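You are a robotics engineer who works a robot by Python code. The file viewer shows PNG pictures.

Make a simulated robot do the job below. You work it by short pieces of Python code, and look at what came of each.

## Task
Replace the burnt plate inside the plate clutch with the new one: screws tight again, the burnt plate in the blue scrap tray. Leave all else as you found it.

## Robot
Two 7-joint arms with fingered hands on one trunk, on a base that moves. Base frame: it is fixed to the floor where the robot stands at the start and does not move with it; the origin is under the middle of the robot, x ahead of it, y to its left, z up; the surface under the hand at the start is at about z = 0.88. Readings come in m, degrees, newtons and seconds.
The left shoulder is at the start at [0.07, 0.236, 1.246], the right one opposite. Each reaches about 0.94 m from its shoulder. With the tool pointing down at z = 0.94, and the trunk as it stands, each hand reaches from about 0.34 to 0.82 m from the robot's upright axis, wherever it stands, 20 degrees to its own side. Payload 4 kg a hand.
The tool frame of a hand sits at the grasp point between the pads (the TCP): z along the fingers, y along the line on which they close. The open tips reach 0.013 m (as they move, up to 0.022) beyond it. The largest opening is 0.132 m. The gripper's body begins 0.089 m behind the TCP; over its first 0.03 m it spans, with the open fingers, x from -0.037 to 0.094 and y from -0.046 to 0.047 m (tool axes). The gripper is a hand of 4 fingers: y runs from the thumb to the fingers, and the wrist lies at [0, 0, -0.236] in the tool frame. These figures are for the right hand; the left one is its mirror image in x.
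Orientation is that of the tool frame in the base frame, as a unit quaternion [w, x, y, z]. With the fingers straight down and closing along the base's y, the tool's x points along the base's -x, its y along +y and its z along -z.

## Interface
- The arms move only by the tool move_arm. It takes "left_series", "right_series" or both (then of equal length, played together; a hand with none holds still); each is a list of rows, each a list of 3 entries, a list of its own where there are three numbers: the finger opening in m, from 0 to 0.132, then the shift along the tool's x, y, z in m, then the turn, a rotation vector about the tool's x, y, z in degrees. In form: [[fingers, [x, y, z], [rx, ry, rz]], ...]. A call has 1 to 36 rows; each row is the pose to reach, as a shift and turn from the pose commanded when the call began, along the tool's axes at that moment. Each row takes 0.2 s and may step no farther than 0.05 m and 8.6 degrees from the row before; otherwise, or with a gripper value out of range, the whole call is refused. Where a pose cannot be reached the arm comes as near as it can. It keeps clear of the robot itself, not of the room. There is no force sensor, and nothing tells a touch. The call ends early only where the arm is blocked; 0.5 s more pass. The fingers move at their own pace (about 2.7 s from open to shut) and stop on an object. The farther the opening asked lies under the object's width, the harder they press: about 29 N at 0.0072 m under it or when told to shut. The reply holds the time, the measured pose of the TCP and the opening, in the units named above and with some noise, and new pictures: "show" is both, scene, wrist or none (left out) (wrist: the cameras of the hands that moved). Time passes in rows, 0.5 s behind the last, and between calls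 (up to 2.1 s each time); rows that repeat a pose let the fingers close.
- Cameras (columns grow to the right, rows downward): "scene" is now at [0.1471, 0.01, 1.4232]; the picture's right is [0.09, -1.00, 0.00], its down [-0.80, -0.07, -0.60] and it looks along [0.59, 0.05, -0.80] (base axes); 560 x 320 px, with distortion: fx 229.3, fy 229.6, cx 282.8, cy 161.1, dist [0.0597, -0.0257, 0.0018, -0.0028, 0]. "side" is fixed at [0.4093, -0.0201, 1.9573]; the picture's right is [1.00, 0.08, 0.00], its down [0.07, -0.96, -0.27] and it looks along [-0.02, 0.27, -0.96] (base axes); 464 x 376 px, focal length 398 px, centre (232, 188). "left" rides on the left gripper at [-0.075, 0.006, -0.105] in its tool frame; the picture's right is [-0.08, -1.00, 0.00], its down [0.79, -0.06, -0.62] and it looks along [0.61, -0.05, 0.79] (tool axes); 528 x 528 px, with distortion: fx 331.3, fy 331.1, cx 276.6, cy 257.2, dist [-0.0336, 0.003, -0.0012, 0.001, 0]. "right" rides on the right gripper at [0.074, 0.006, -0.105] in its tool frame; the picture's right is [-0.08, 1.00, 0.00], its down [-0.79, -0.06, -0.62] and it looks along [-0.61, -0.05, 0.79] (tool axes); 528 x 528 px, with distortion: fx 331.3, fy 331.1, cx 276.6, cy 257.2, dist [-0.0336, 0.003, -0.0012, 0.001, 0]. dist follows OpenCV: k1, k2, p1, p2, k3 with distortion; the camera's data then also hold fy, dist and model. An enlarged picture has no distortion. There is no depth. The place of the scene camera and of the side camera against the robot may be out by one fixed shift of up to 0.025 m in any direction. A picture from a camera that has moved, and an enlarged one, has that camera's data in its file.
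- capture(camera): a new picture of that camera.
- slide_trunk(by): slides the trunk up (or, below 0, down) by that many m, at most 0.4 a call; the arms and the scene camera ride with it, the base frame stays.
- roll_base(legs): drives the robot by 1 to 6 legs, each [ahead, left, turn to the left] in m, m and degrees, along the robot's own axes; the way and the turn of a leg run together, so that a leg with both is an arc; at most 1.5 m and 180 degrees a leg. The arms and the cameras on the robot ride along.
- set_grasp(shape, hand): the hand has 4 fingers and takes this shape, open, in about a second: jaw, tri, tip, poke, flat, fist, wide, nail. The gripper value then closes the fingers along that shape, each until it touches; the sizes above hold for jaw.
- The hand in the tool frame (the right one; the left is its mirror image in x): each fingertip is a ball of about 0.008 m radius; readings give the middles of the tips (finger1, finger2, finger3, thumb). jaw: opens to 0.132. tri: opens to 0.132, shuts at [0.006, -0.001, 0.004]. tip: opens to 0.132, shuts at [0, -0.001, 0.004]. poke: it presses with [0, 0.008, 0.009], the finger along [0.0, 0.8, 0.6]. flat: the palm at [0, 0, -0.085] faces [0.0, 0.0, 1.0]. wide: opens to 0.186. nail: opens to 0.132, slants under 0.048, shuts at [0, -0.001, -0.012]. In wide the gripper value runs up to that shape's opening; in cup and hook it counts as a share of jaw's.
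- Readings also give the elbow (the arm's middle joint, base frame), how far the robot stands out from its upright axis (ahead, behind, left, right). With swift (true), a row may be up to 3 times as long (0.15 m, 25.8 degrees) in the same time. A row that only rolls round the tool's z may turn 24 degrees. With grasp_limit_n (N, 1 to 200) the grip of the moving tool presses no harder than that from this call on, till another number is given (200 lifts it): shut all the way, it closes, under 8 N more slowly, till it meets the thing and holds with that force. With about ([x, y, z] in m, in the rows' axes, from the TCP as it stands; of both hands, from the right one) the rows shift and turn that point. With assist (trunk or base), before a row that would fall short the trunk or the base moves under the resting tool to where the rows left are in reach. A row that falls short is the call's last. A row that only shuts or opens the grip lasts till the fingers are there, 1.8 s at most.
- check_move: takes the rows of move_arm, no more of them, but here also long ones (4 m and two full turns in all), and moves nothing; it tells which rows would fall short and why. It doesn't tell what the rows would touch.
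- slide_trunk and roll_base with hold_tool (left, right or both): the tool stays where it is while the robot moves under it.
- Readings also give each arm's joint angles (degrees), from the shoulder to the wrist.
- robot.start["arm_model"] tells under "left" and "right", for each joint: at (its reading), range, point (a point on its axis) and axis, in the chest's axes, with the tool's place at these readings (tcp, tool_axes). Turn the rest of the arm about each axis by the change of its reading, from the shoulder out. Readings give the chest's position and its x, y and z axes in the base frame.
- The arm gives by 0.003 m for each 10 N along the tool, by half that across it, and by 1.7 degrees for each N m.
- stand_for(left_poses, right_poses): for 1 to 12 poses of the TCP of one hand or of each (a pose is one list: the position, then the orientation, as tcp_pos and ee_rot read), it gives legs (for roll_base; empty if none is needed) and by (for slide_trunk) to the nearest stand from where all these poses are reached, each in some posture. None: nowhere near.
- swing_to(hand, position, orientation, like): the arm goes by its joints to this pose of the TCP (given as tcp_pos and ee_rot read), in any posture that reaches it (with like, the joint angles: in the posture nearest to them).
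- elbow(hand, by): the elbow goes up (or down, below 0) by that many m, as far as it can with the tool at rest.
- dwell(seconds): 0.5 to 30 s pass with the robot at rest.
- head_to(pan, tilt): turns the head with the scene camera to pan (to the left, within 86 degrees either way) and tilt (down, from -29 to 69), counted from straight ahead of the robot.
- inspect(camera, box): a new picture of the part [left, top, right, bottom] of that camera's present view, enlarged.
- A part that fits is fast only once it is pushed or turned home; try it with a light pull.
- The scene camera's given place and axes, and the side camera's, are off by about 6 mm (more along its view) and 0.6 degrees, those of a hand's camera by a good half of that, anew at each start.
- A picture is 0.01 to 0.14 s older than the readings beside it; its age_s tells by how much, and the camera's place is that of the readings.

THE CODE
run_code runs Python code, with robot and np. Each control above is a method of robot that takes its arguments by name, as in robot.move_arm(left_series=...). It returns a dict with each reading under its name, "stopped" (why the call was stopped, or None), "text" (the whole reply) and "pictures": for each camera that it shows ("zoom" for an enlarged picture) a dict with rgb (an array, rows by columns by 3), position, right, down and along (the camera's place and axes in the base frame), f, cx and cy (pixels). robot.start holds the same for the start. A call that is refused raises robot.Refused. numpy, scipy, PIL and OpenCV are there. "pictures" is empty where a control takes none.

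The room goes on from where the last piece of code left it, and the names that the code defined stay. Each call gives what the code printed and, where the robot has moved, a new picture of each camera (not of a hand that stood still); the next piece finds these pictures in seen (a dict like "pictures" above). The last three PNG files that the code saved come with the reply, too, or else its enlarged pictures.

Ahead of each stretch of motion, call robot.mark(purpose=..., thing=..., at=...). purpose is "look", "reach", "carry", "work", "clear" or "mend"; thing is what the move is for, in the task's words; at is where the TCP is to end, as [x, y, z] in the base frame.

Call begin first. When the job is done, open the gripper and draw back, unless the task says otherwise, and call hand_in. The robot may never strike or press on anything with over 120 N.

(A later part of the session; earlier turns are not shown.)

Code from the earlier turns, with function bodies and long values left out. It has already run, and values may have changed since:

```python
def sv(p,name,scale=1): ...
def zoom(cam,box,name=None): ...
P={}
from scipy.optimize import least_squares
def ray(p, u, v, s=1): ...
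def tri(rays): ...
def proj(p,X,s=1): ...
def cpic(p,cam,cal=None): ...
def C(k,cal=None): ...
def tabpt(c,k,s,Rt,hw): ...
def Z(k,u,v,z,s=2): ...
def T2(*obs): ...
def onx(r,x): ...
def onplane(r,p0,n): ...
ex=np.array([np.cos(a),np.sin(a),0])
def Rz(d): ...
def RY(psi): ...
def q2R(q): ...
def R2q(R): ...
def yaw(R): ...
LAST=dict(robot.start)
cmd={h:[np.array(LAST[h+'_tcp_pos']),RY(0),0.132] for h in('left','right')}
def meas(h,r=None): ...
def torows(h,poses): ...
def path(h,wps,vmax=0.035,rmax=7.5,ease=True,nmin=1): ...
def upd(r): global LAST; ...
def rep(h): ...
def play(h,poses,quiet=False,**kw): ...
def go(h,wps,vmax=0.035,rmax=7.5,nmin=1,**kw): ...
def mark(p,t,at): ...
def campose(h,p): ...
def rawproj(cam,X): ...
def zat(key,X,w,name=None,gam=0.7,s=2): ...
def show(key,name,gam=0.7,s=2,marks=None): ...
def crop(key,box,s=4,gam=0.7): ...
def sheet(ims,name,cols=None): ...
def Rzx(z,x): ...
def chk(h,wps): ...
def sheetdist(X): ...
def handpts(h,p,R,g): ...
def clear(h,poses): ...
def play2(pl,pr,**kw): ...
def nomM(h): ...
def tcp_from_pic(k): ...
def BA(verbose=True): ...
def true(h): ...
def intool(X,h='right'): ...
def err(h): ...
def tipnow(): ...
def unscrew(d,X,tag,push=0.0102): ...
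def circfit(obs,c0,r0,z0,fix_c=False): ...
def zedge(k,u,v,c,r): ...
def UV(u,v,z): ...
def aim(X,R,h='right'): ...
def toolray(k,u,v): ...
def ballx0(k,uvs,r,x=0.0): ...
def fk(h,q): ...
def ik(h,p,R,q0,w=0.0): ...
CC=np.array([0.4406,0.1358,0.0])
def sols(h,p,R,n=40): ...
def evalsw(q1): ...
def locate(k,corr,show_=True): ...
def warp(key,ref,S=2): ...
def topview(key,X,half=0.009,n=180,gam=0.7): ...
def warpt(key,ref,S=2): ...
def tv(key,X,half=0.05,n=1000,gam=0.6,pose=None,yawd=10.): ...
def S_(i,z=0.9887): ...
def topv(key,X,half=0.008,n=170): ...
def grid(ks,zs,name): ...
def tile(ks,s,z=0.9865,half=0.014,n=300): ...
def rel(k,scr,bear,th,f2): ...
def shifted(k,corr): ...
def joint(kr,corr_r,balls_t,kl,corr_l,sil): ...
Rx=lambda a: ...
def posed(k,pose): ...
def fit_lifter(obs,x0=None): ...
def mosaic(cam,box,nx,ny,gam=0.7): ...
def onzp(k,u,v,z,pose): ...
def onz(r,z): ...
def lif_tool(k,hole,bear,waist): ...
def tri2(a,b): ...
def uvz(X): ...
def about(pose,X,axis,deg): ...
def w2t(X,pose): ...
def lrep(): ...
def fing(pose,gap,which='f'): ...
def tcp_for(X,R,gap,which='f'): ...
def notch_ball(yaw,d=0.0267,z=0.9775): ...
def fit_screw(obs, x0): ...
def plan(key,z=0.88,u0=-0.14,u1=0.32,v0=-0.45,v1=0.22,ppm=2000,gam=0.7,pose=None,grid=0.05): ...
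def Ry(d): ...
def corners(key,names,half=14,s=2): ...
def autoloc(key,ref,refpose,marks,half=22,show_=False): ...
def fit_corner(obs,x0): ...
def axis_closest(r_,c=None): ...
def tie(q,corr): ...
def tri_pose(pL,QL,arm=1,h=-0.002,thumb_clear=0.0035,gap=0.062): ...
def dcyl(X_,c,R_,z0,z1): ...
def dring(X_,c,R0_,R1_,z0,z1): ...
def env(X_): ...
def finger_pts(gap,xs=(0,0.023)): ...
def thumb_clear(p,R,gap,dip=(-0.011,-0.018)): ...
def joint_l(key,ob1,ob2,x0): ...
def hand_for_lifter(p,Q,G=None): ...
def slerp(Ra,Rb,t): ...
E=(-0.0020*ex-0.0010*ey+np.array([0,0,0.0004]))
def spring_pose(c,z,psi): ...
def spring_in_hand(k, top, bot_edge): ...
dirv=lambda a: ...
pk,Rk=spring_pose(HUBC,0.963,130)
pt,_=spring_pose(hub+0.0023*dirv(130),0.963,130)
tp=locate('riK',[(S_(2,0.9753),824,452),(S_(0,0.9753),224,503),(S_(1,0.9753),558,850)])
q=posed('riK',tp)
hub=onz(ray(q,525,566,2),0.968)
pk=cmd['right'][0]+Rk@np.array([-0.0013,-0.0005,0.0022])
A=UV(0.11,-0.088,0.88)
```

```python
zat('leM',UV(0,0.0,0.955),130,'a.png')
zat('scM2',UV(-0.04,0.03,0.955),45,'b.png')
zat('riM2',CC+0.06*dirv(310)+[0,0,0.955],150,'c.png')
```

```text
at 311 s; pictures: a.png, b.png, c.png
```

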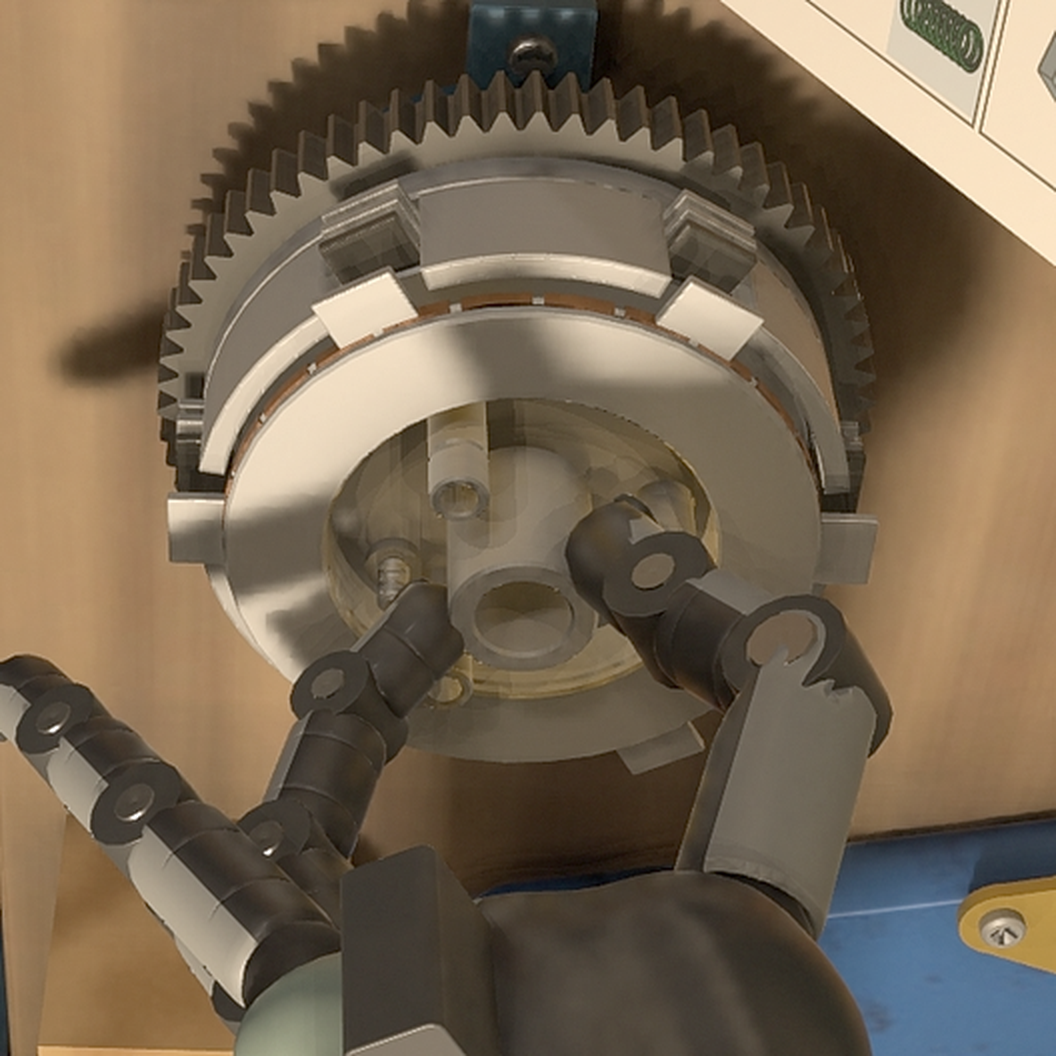

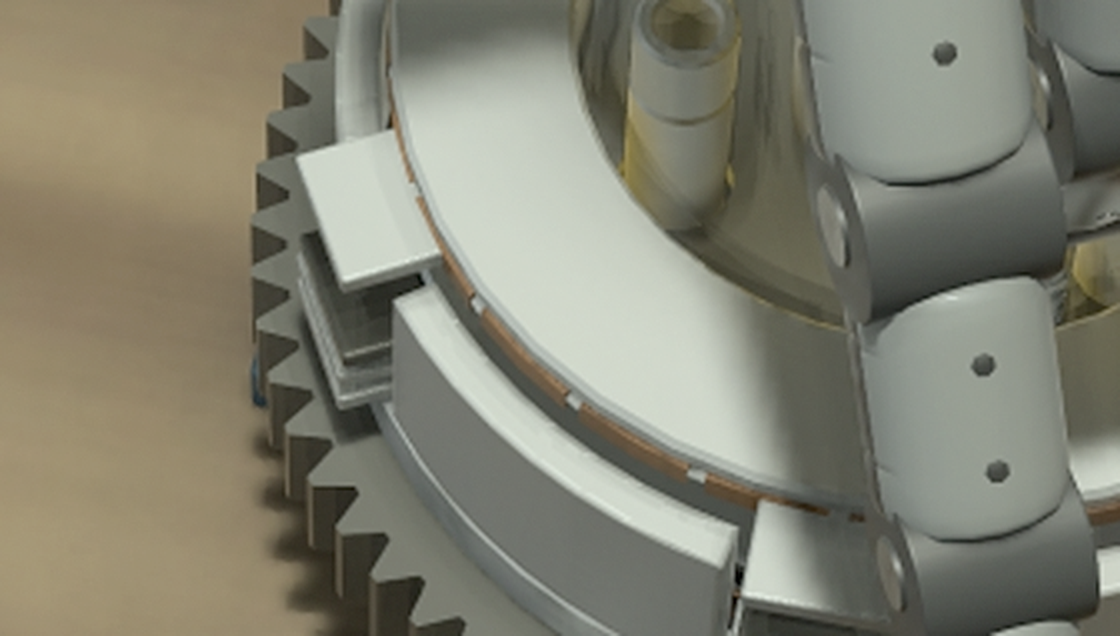

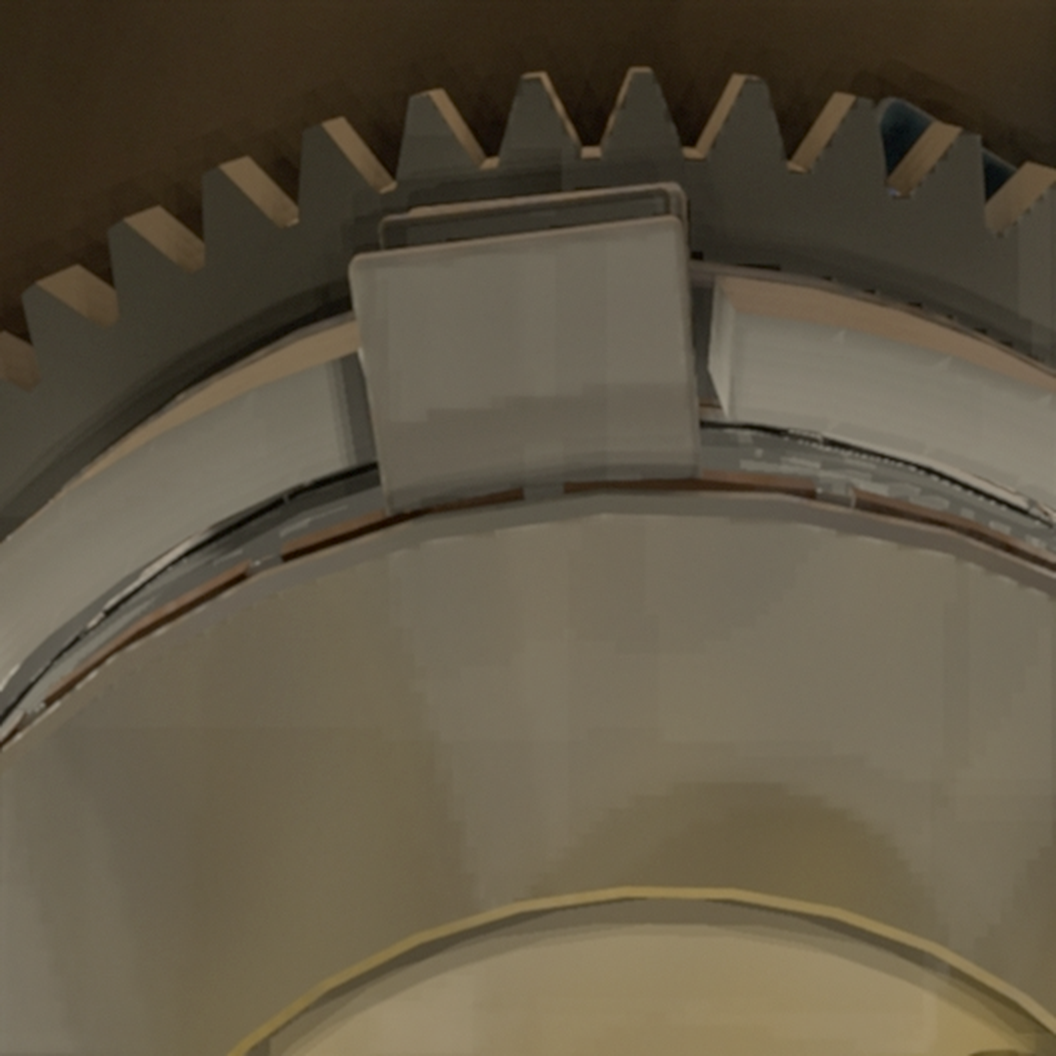

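```python
play('right',[(pk+[0,0,dz],Rk,0.018) for dz in (0.02,0.028,0.036,0.044,0.052,0.058)])
zat('riN',UV(0,0.0,1.0),330,'a.png')
zat('leN',UV(0,0.0,0.975),150,'b.png')
zat('scN',UV(0,0.0,0.975),95,'c.png')
```

```text
right t 312.4 pos [0.44   0.1384 1.0237] yaw 129.8 err mm [-0.7089  0.5288 -0.4091] rot err [ 0.29 -0.04 -0.16] gap 0.0224 stopped None
   tips [[0.0232, 0.0812, 0.0033], [0.0007, 0.0172, 0.004], [-0.023, 0.0882, -0.0005], [-0.0006, -0.02, 0.003]] j [122.4, 10.0, -112.6, 105.5, -66.0, 27.7, -17.1] chest [0.004, 0.0022, 1.2465]
at 312 s; pictures: scene, right, side, a.png, b.png, c.png
```

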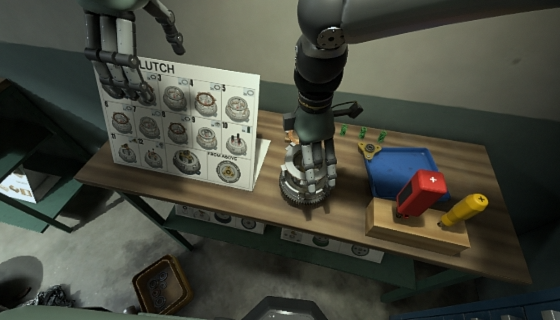

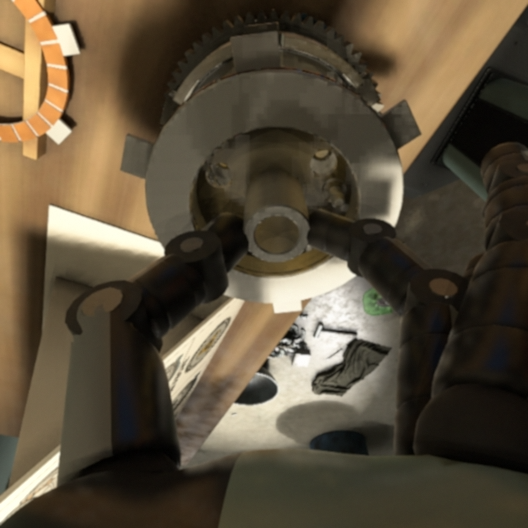

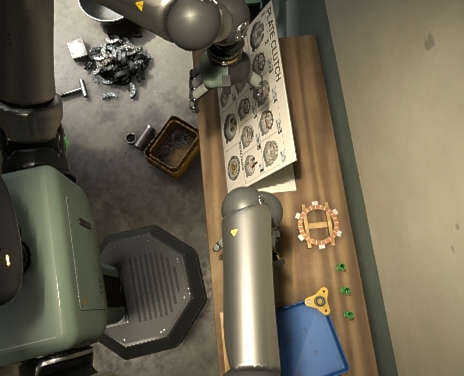

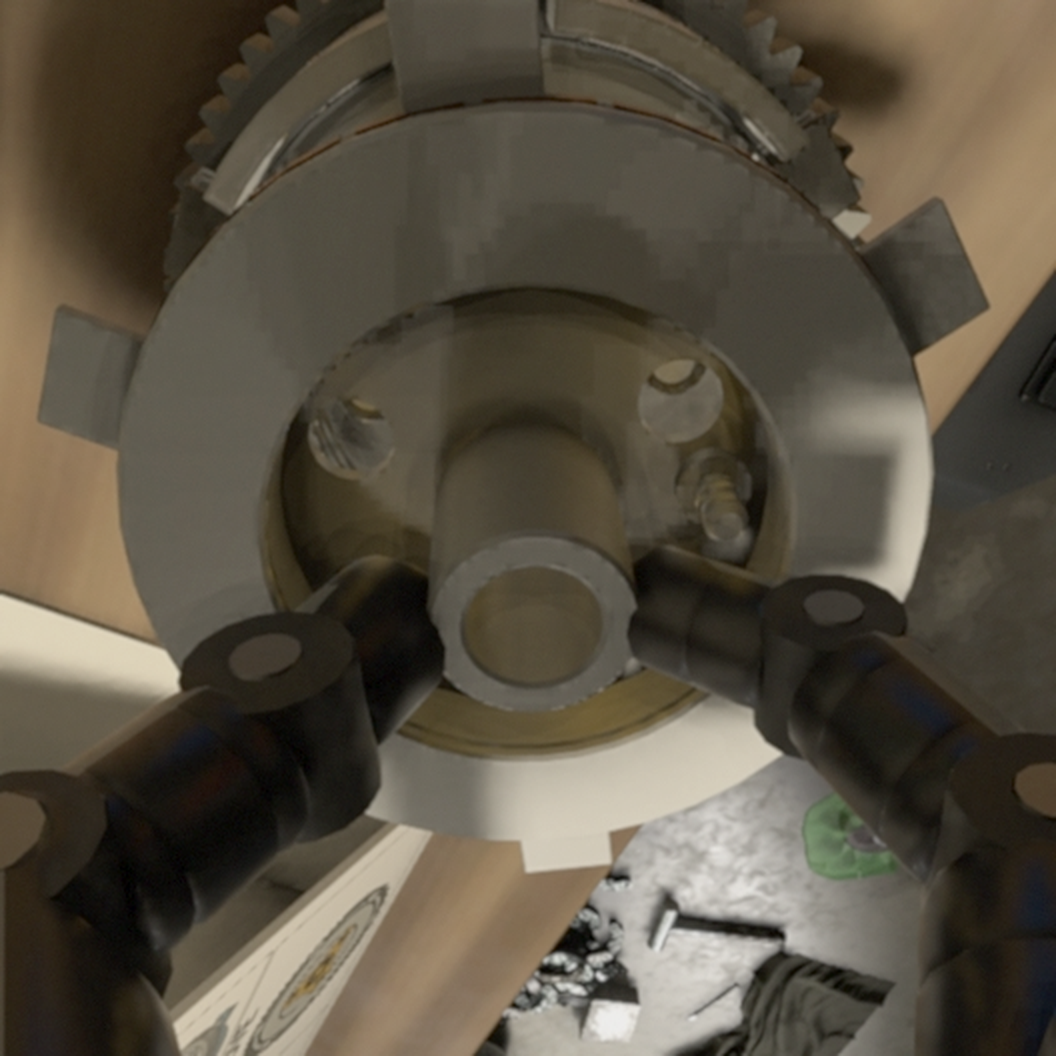

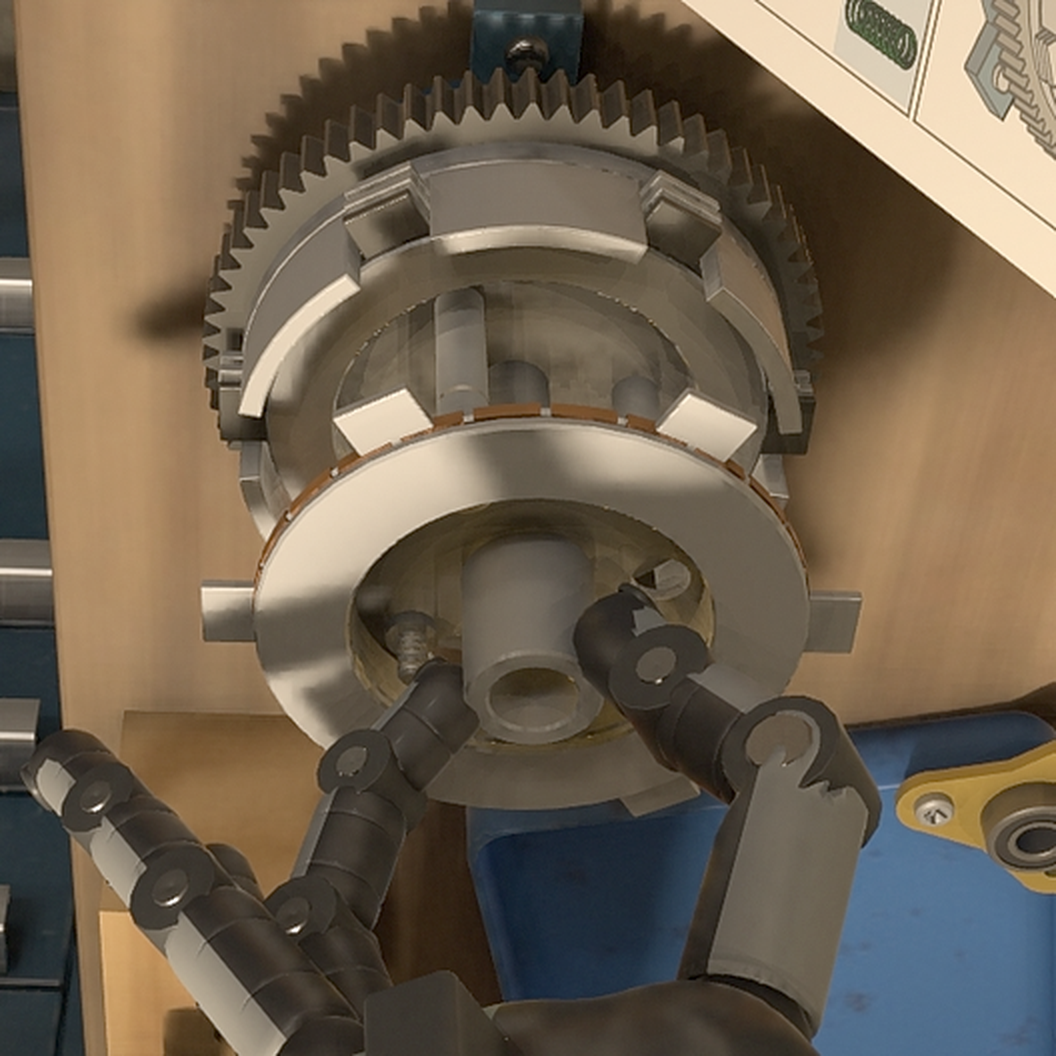

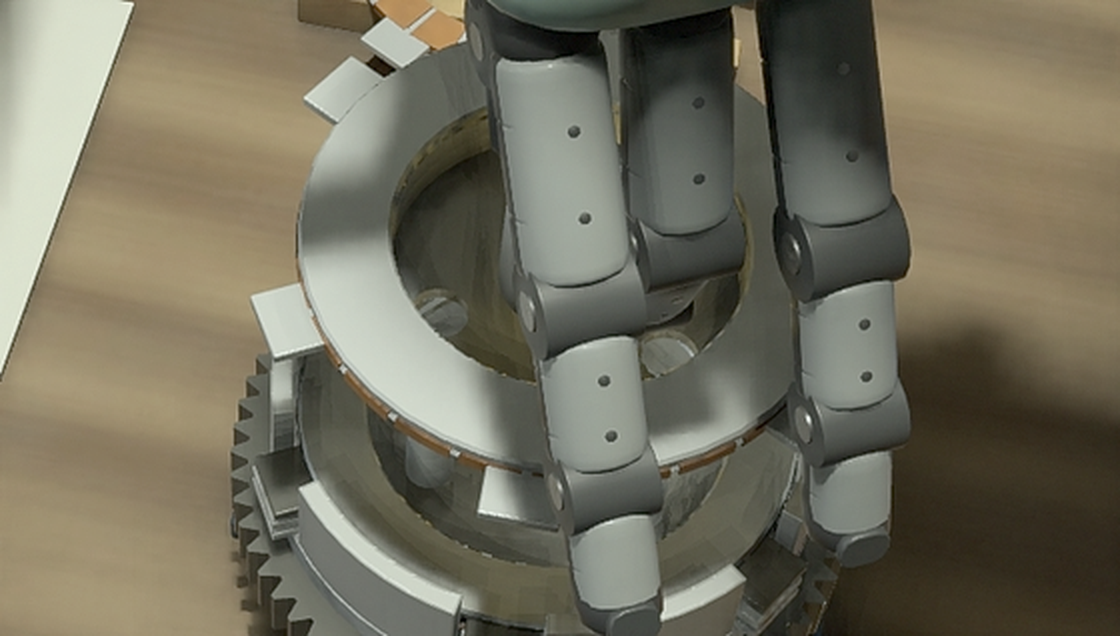

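```python
LIFT_P=(cmd['right'][0].copy(),cmd['right'][1].copy());P['riLIFT']=P['riN']
A=UV(0.108,-0.085,0.88)
off=pk-np.array([CC[0],CC[1],pk[2]])-0.0*ex
pA=A+off;pA[2]=0.921
mark('carry','pressure plate',pA-[0,0,0.006])
top=cmd['right'][0].copy()
w1=top+(pA-top)*0.6;w1[2]=1.022
w2=pA.copy();w2[2]=0.985
poses=path('right',[(w1,Rk,0.018),(w2,Rk,0.018),(pA+[0,0,0.012],Rk,0.018)],0.02)
play('right',poses+[(pA+[0,0,0.008],Rk,0.018)])
zat('riO',A+[0,0,0.03],400,'a.png')
zat('scO',A+[0,0,0.02],110,'b.png')
zat('leO',UV(0.04,-0.03,0.92),200,'c.png')
```

```text
right t 315.5 pos [0.5581 0.0725 0.9295] yaw 129.8 err mm [-3.7282 -0.4165  0.5   ] rot err [ 0.29 -0.04 -0.16] gap 0.0226 stopped None
   tips [[0.0232, 0.0812, 0.0033], [0.0007, 0.0172, 0.004], [-0.023, 0.0882, -0.0005], [-0.0006, -0.02, 0.003]] j [113.2, 16.0, -126.4, 93.0, -60.2, 21.9, -36.7] chest [0.0051, 0.0007, 1.2464]
at 315 s; pictures: scene, right, side, a.png, b.png, c.png
```

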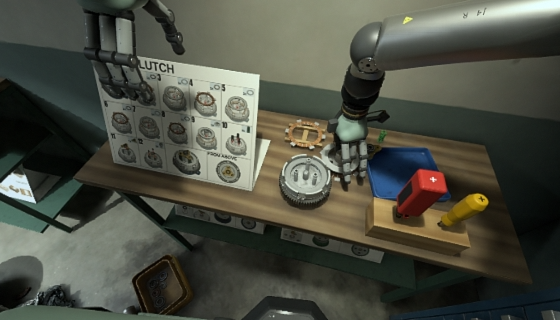

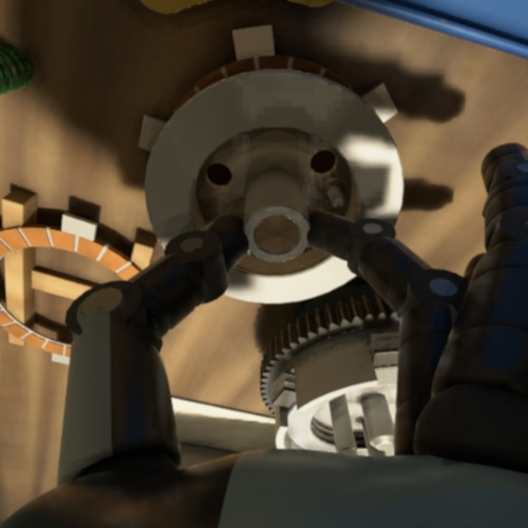

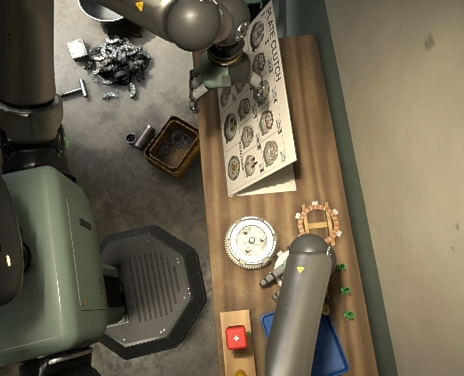

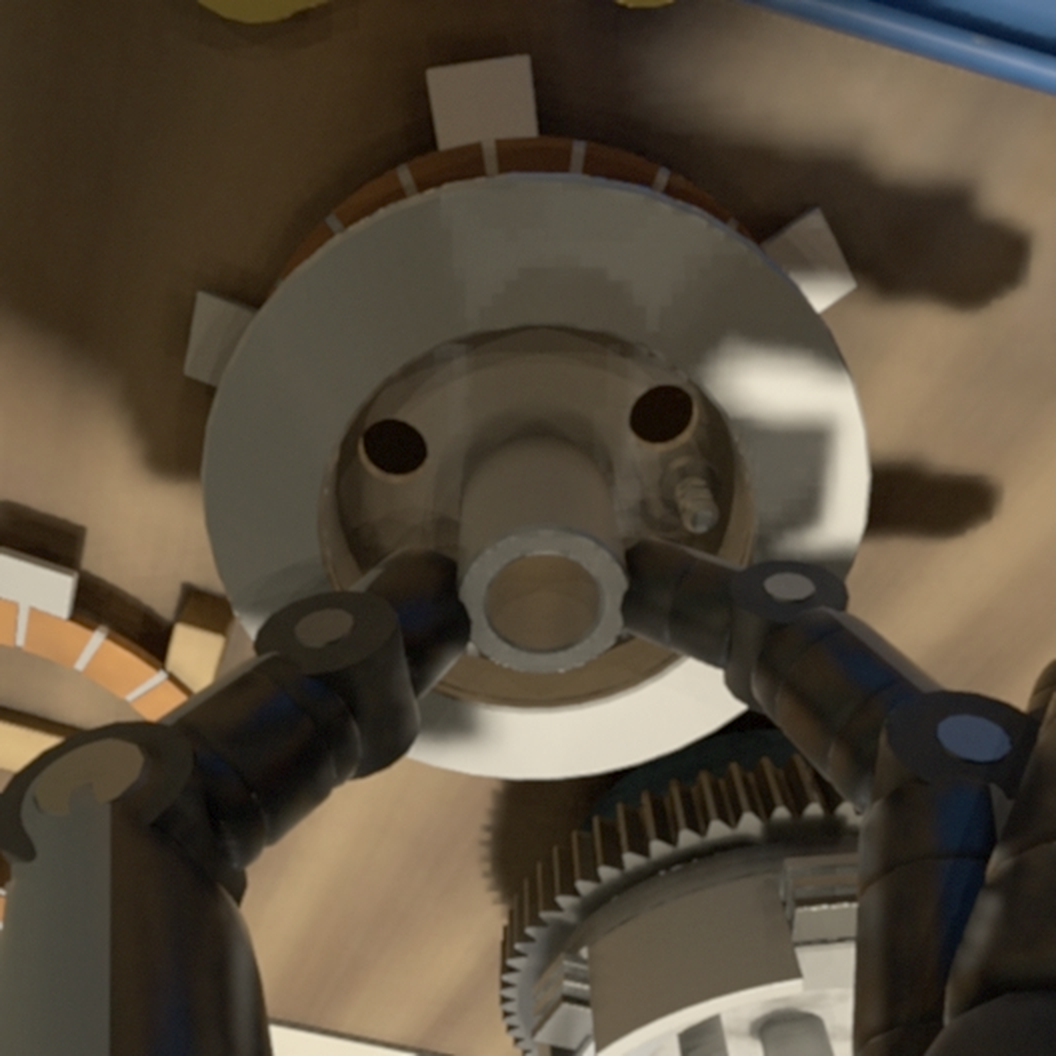

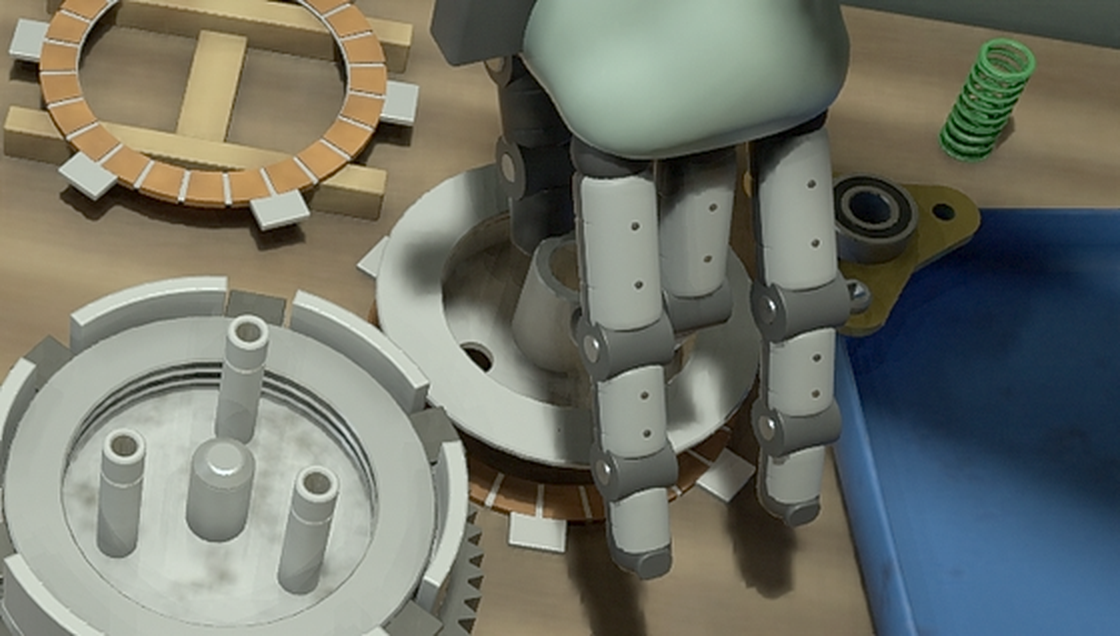

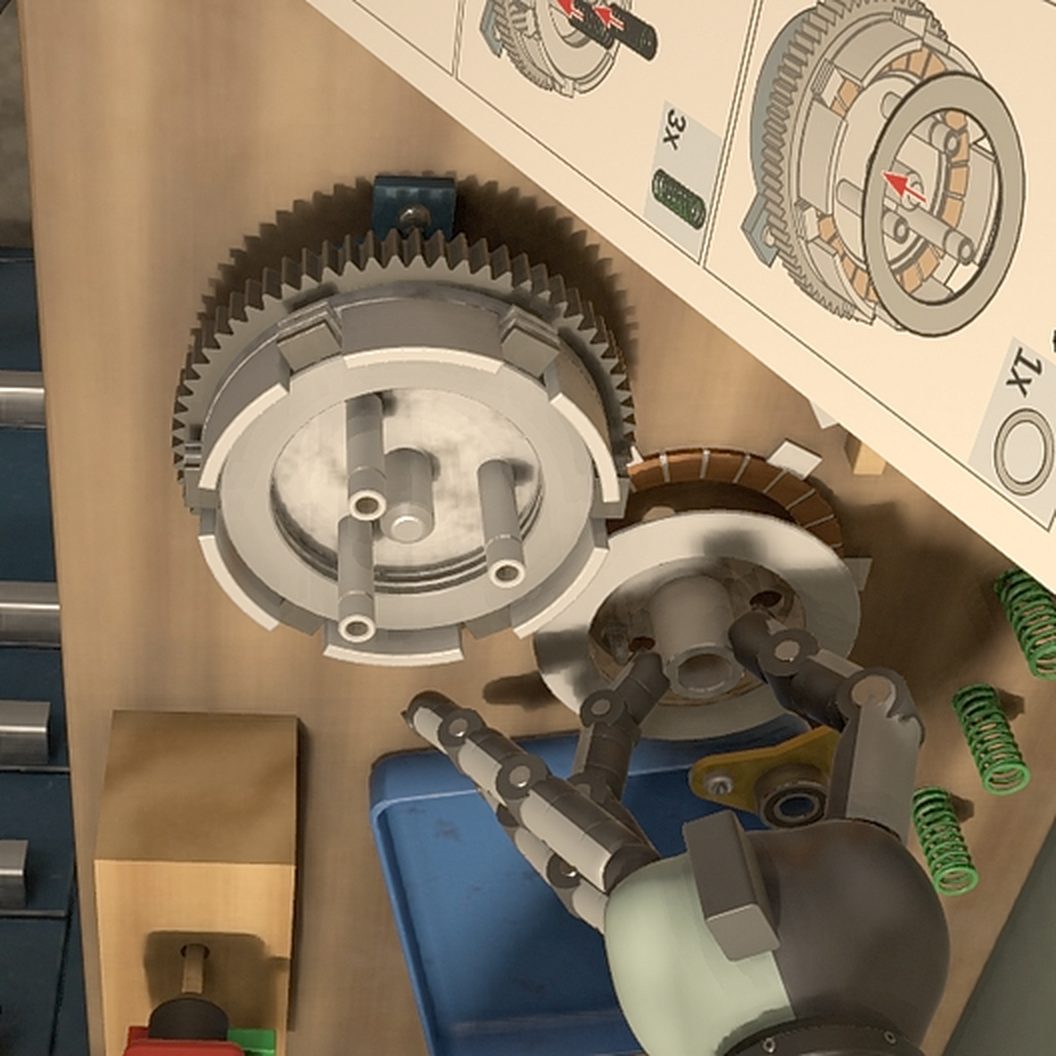

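```python
print('shaft top',uvz(tri2(ray(C('scO'),222,458,2),ray(C('leO'),407,521,2))[0]))
for i,(a,b) in {0:((247,331),(506,570)),1:((124,444),(366,504)),2:((315,481),(357,626))}.items():
    t=tri2(ray(C('scO'),*a,2),ray(C('leO'),*b,2));print(i,uvz(t[0]),t[1])
zat('scP',UV(0.1,-0.36,0.9),200,'a.png')
zat('leP',UV(0,0,0.945),90,'b.png')
zat('scQ',UV(0,0,0.945),62,'c.png')
```

```text
shaft top [ -1.    0.8 955.2]
0 [ 25.7   0.6 974. ] 0.24
1 [-14.9  23.5 974.3] 0.07
2 [-14.5 -22.9 974.1] 0.15
at 315 s; pictures: a.png, b.png, c.png
```

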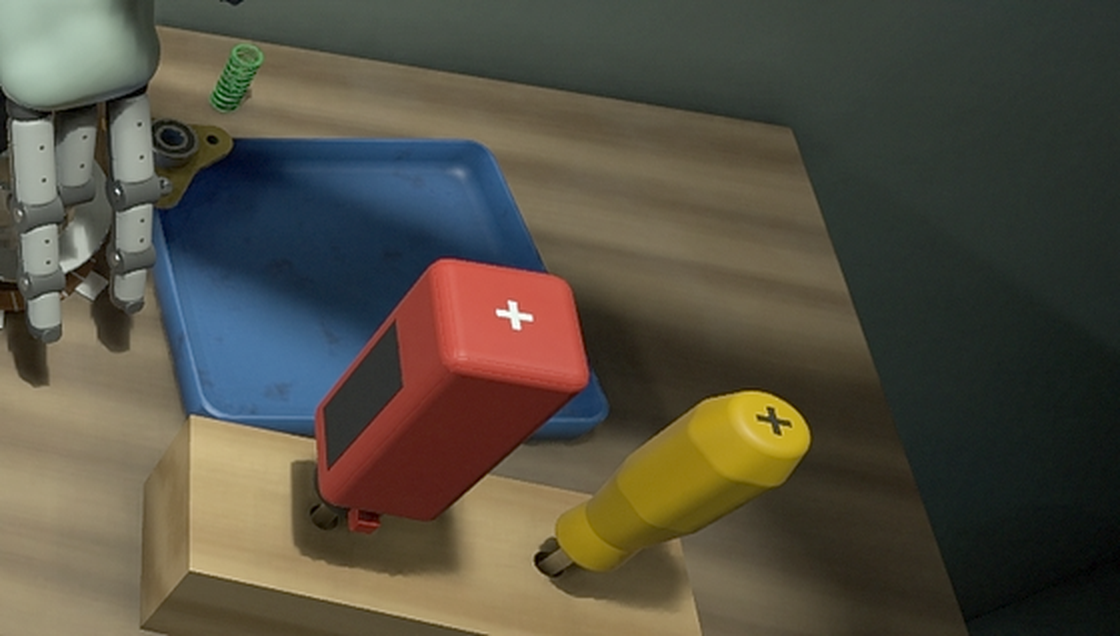

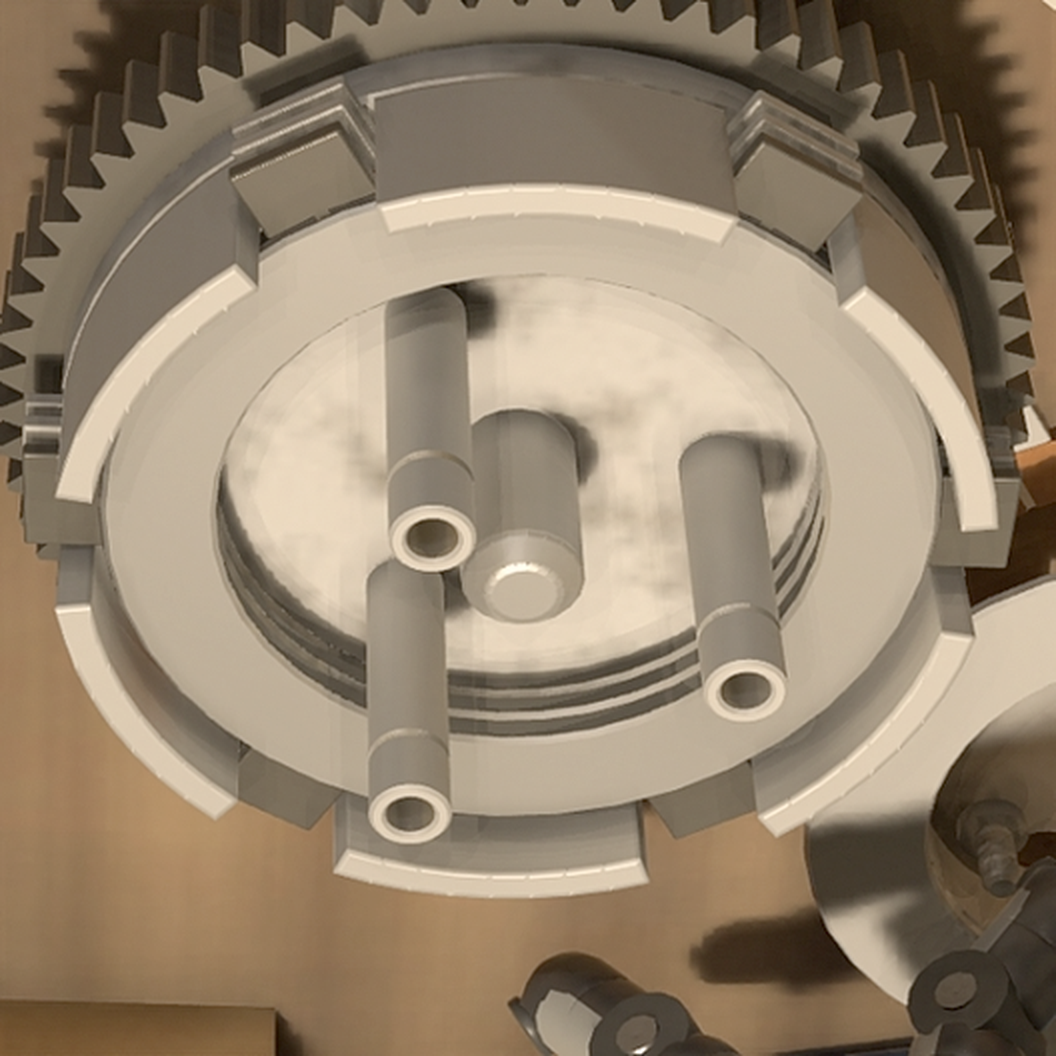

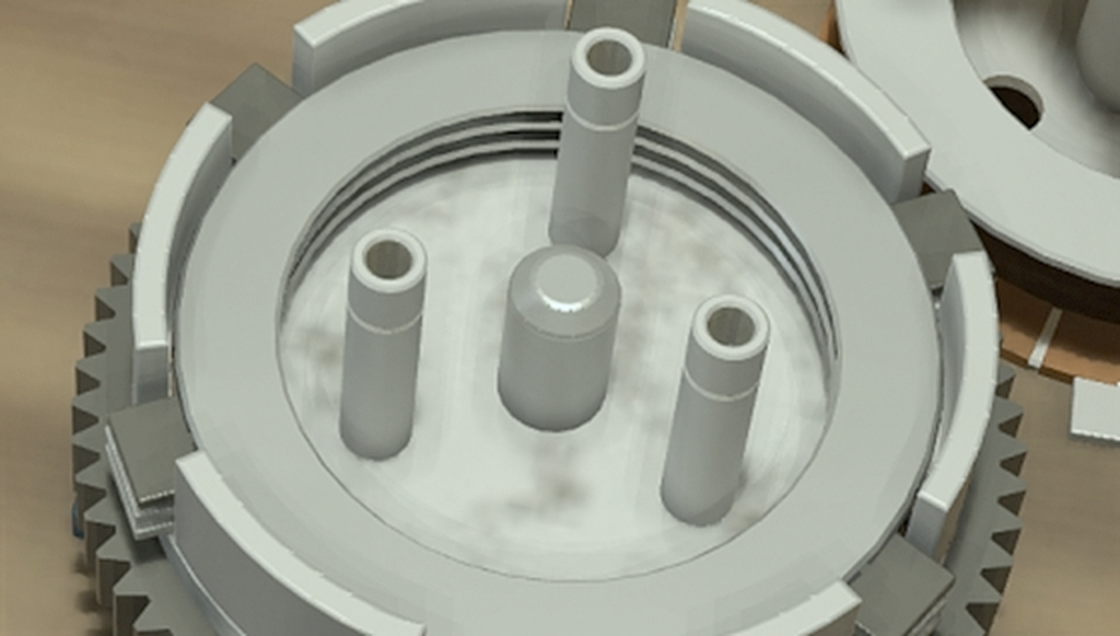

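```python
for n,(u,v,z) in {'end far':(792,127,.879),'end near':(965,625,.879),'tray far':(488,147,.903),'tray near':(608,408,.903),'block end':(680,540,.95),'block end2':(700,630,.95),'yellow top':(775,422,1.05)}.items(): print(n,uvz(Z('scP',u,v,z)))
B=UV(0.145,-0.42,0.88);print(B)
for psi in (70,100,130):
    Rb=RY(psi)@Rx(-1.7)
    chk('right',[(UV(0.108,-0.085,0.975),Rk,0.018),(UV(0.12,-0.26,0.975),Rb,0.018),(B+[0,0,0.095],Rb,0.018),(B+[0,0,0.035],Rb,0.018)])
print({k:v for k,v in LAST.items() if 'elbow' in k})
```

```text
end far [ 282.1 -518.1  879. ]
end near [ -10.4 -519.3  879. ]
tray far [ 202.3 -334.7  903. ]
tray near [  49.6 -370.3  903. ]
block end [ -39.4 -357.4  950. ]
block end2 [ -76.4 -357.4  950. ]
yellow top [ -45.4 -328.1 1050. ]
[ 0.6563 -0.2526  0.88  ]
every row is in reach
right fingertips at the last pose, as now bent (base frame): [[0.569, -0.246, 0.915], [0.638, -0.247, 0.912], [0.58, -0.201, 0.918], [0.673, -0.26, 0.912]]
every row is in reach
right fingertips at the last pose, as now bent (base frame): [[0.578, -0.29, 0.915], [0.638, -0.256, 0.912], [0.564, -0.245, 0.918], [0.674, -0.249, 0.912]]
every row is in reach
right fingertips at the last pose, as now bent (base frame): [[0.606, -0.323, 0.915], [0.641, -0.264, 0.912], [0.572, -0.292, 0.918], [0.67, -0.24, 0.912]]
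{'left_elbow': [0.0623, 0.4549, 1.5187], 'right_elbow': [0.4672, -0.1703, 1.3619]}
at 315 s; pictures: scene, side
```

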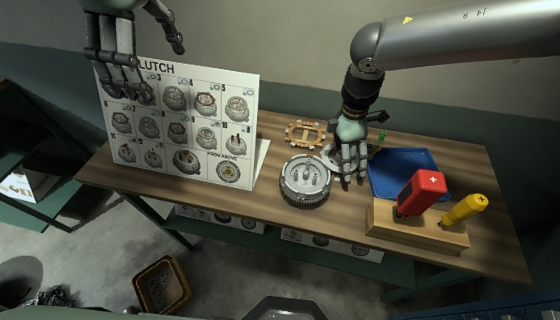

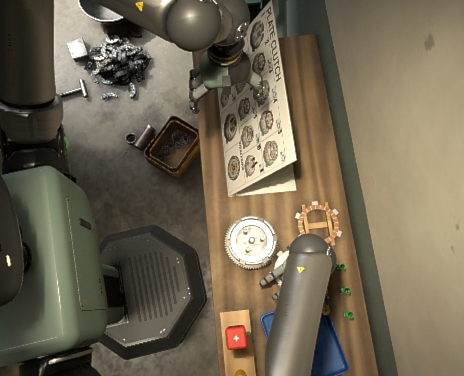

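```python
cs=[(427,70),(529,56),(822,209),(856,286),(197,292),(185,372)]
W=np.array([Z('riO',u,v,0.8822) for u,v in cs]);print(np.round([uvz(w) for w in W],1))
def fit_ring(W,r=0.0651,c0=None):
    c0=W[:,:2].mean(0) if c0 is None else c0
    s=least_squares(lambda c:(np.linalg.norm(W[:,:2]-c,axis=1)-r)*1000,c0);c=s.x
    ang=np.degrees(np.arctan2(W[:,1]-c[1],W[:,0]-c[0]));return c,np.round(s.fun,2),np.round(ang,1)
c,res,ang=fit_ring(W,c0=A[:2]);print(uvz(np.r_[c,0.882]),res,ang)
W2=np.array([Z('scO',u,v,0.8822) for u,v in [(510,542),(564,549),(729,501),(754,468),(357,267)]]);c2,res,ang=fit_ring(W2,c0=A[:2]);print(uvz(np.r_[c2,0.882]),res,ang)
print(tri2(ray(C('riO'),822,209,2),ray(C('scO'),754,468,2)),tri2(ray(C('riO'),856,286,2),ray(C('scO'),729,501,2)))
print([k for k in P.keys()])
```

```text
[[ 148.2 -135.4  882.2]
 [ 135.2 -143.5  882.2]
 [  83.2 -145.7  882.2]
 [  70.4 -138.6  882.2]
 [ 172.4  -89.4  882.2]
 [ 171.4  -74.8  882.2]]
[107.2 -85.  882. ] [-0.06 -0.16  0.27 -0.1   0.21 -0.07] [ -40.9  -54.4 -101.6 -114.5    6.1   19. ]
[105.  -84.9 882. ] [ 0.31 -0.39  0.21 -0.33 -0.23] [-174.4 -161.2 -114.4 -101.6   80.2]
(array([0.5471, 0.0067, 0.8804]), 0.08) (array([0.5332, 0.0112, 0.8803]), 0.39)
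['sc_cl', 'si_cl', 'le_cl', 'sc_dr', 'si_dr', 'si_np', 'sc_rh', 'sc_lh', 'si_all', 'sc_np', 'le_np', 'ri_np', 'ri_bl', 'sc_tr', 'le_sh', 'sc_sh', 'si_sh', 'ri_d1', 'sc_d1', 'ri_d2', 'ri_d3', 'ri_d4', 'sc_d4', 'ri_d5', 'sc_d5', 'ri_e1', 'sc_e1', 'le_e1', 'sc_e2', 'le_e2', 'sc_e3', 'sc_e4', 'le_e4', 'sc_e5', 'le_e5', 'sc_e6', 'le_e6', 'le_e7', 'sc_e7', 'ri_e7', 'le_e8', 'sc_e8', 'ri_e8', 'sc_e9', 'le_f1', 'sc_f1', 'sc_f2', 'le_f2', 'si_f2', 'le_tmp', 'ri_tmp', 'le_f3', 'ri_f3', 'sc_f4', 'ri_f4', 'le_f5', 'sc_g1', 'le_g1', 'ri_g1', 'le_g2', 'ri_g2', 'le_h0', 'le_h1', 'le_h2', 'le_h9', 'sc_h9', 'le_i1', 'sc_i1', 'le_i2', 'sc_i2', 'le_j1a', 'le_j1b', 'le_j2', 'sc_j2', 'le_k0', 'le_k1', 'le_k2', 'le_k3', 'le_k9', 'le_k20', 'sc_k20', 'le_l1', 'sc_l1', 'le_l2', 'sc_l2', 'sc_m1', 'ri_m1', 'le_m1', 'sc_m2', 'si_m2', 'le_m3', 'sc_m3', 'ri_n1', 'le_n1', 'sc_n1', 'si_n2', 'ri_n3', 'le_n3', 'ri_n4', 'le_n4', 'sc_n4', 'le_o0', 'le_o1', 'le_o2', 'ri_o3', 'ri_p1', 'le_p2', 'sc_p2', 'le_q1', 'le_q2', 'le_q3', 'le_q4', 'sc_q4', 'sc_r1', 'le_r1', 'ri_r2', 'le_r2', 'ri_r3', 'le_r3', 'ri_r4', 'ri_r5', 'le_r5', 'ri_r6', 'le_r6', 'ri_r7', 'le_r7', 'sc_r7', 'ri_r8', 'le_r8', 'sc_r8', 'ri_s1', 'le_s1', 'le_s2', 'le_s3', 'ri_s2', 'ri_s3', 'sc_s3', 'sc_t1', 'ri_t1', 'le_t1', 'sc_u1', 'le_u1', 'ri_u2', 'le_u3', 'ri_v1', 'sc_v1', 'le_v1', 'ri_v2', 'le_v2', 'sc_v2', 'ri_v3', 'le_v3', 'ri_v4', 'le_v4', 'ri_v5', 'le_v5', 'sc_v5', 'le_v6', 'ri_w1', 'le_w1', 'ri_w2', 'le_w2', 'ri_x1', 'le_x1', 'ri_x2', 'le_x2', 'sc_x2', 'ri_x3', 'le_x3', 'ri_x4', 'le_x4', 'sc_x4', 'ri_x5', 'le_x5', 'ri_x6', 'le_x6', 'ri_x7', 'le_x7', 'ri_x8', 'le_x8', 'ri_x9', 'le_x9', 'ri_y1', 'le_y1', 'ri_y2', 'ri_y3', 'le_y3', 'sc_y3', 'ri_y4', 'le_y4', 'sc_y4', 'ri_y5', 'sc_y5', 'le_y5', 'ri_y6', 'sc_y6', 'ri_y7', 'le_y7', 'sc_y7', 'ri_y8',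 'le_y8', 'sc_y8', 'ri_y9', 'sc_y9', 'le_y9', 'sc_z1', 'si_z1', 'le_z1', 'ri_z2', 'sc_z2', 'le_z2', 'si_fl', 'ri_a1', 'le_a1', 'sc_a1', 'ri_a2', 'sc_a2', 'ri_a3', 'sc_a3', 'ri_a4', 'sc_a4', 'ri_a5', 'ri_a6', 'sc_a6', 'ri_a7', 'sc_a7', 'ri_a8', 'sc_a8', 'le_a8', 'ri_a9', 'sc_a9', 'le_a9', 'ri_b1', 'sc_b1', 'le_b1', 'ri_c1', 'sc_c1', 'le_c1', 'ri_c2', 'sc_c2', 'si_c2', 'ri_c3', 'sc_c3', 'le_c3', 'ri_c4', 'sc_c4', 'le_c4', 'ri_c5', 'sc_c5', 'le_c5', 'ri_c6', 'ri_c7', 'sc_c7', 'le_c7', 'ri_c8', 'le_c8', 'ri_c9', 'le_c9', 'sc_c9', 'le_d1', 'sc_d3', 'ri_d6', 'le_d6', 'sc_d6', 'ri_d7', 'ri_d8', 'sc_d8', 'ri_e2', 'le_e3', 'ri_e4', 'ri_e5', 'ri_e6', 'ri_f1', 'ri_f2', 'le_f4', 'ri_f5', 'si_t1', 'ri_f6', 'ri_g3', 'sc_g3', 'ri_g4', 'sc_g4', 'le_g4', 'ri_h1', 'sc_h1', 'ri_h2', 'si_h2', 'ri_h3', 'le_h3', 'si_h3', 'ri_h4', 'le_h4', 'ri_h5', 'le_h5', 'ri_i1', 'ri_i2', 'ri_i3', 'le_i3', 'sc_i3', 'le_i4', 'ri_j1', 'ri_j2', 'siA', 'scA', 'riA', 'siB', 'scB', 'riB', 'riC', 'scC', 'riD', 'riE', 'scE', 'riF', 'scF', 'riG', 'riH', 'riI', 'riJ', 'scJ', 'riK', 'riL', 'riM', 'scM', 'leM', 'scM2', 'riM2', 'riN', 'leN', 'scN', 'riLIFT', 'riO', 'scO', 'leO', 'scP', 'leP', 'scQ']
at 315 s; pictures: none, as the robot has not moved
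```

```python
F4C=UV(0.1072,-0.085,0.878);F4ANG=12.2
B=UV(0.155,-0.425,0.878)
Rb=RY(100)@Rx(-1.7)
offB=Rz(-30)@(off+E*[1,1,0])-E*[1,1,0]
pB=B+offB;pB[2]=0.9135
mark('carry','pressure plate',pB)
c0=cmd['right'][0].copy()
w0=c0.copy();w0[2]=0.958
w1=UV(0.115,-0.14,0.978);w2=UV(0.145,-0.37,0.97);w3=pB+[0,0,0.03]
wps=[(w0,Rk,0.018),(w1,RY(125)@Rx(-1.7),0.018),(w2,RY(104)@Rx(-1.7),0.018),(w3,Rb,0.018),(pB+[0,0,0.012],Rb,0.018)]
poses=path('right',wps,0.024)
play('right',poses+[(pB+[0,0,0.007],Rb,0.018),(pB+[0,0,0.004],Rb,0.018)])
zat('riP',B+[0,0,0.03],400,'a.png')
zat('scP',B+[0,0,0.02],95,'b.png')
```

```text
right t 320.4 pos [ 0.667  -0.2536  0.9195] yaw 100.1 err mm [-0.7502 -0.5879  2.    ] rot err [0.07 0.01 0.14] gap 0.0225 stopped None
   tips [[0.0232, 0.0812, 0.0033], [0.0004, 0.0162, 0.0042], [-0.023, 0.0882, -0.0005], [-0.0006, -0.02, 0.003]] j [113.7, 52.3, -132.4, 82.3, -70.1, 18.1, -54.5] chest [0.005, 0.0006, 1.2456]
at 320 s; pictures: scene, right, side, a.png, b.png
```

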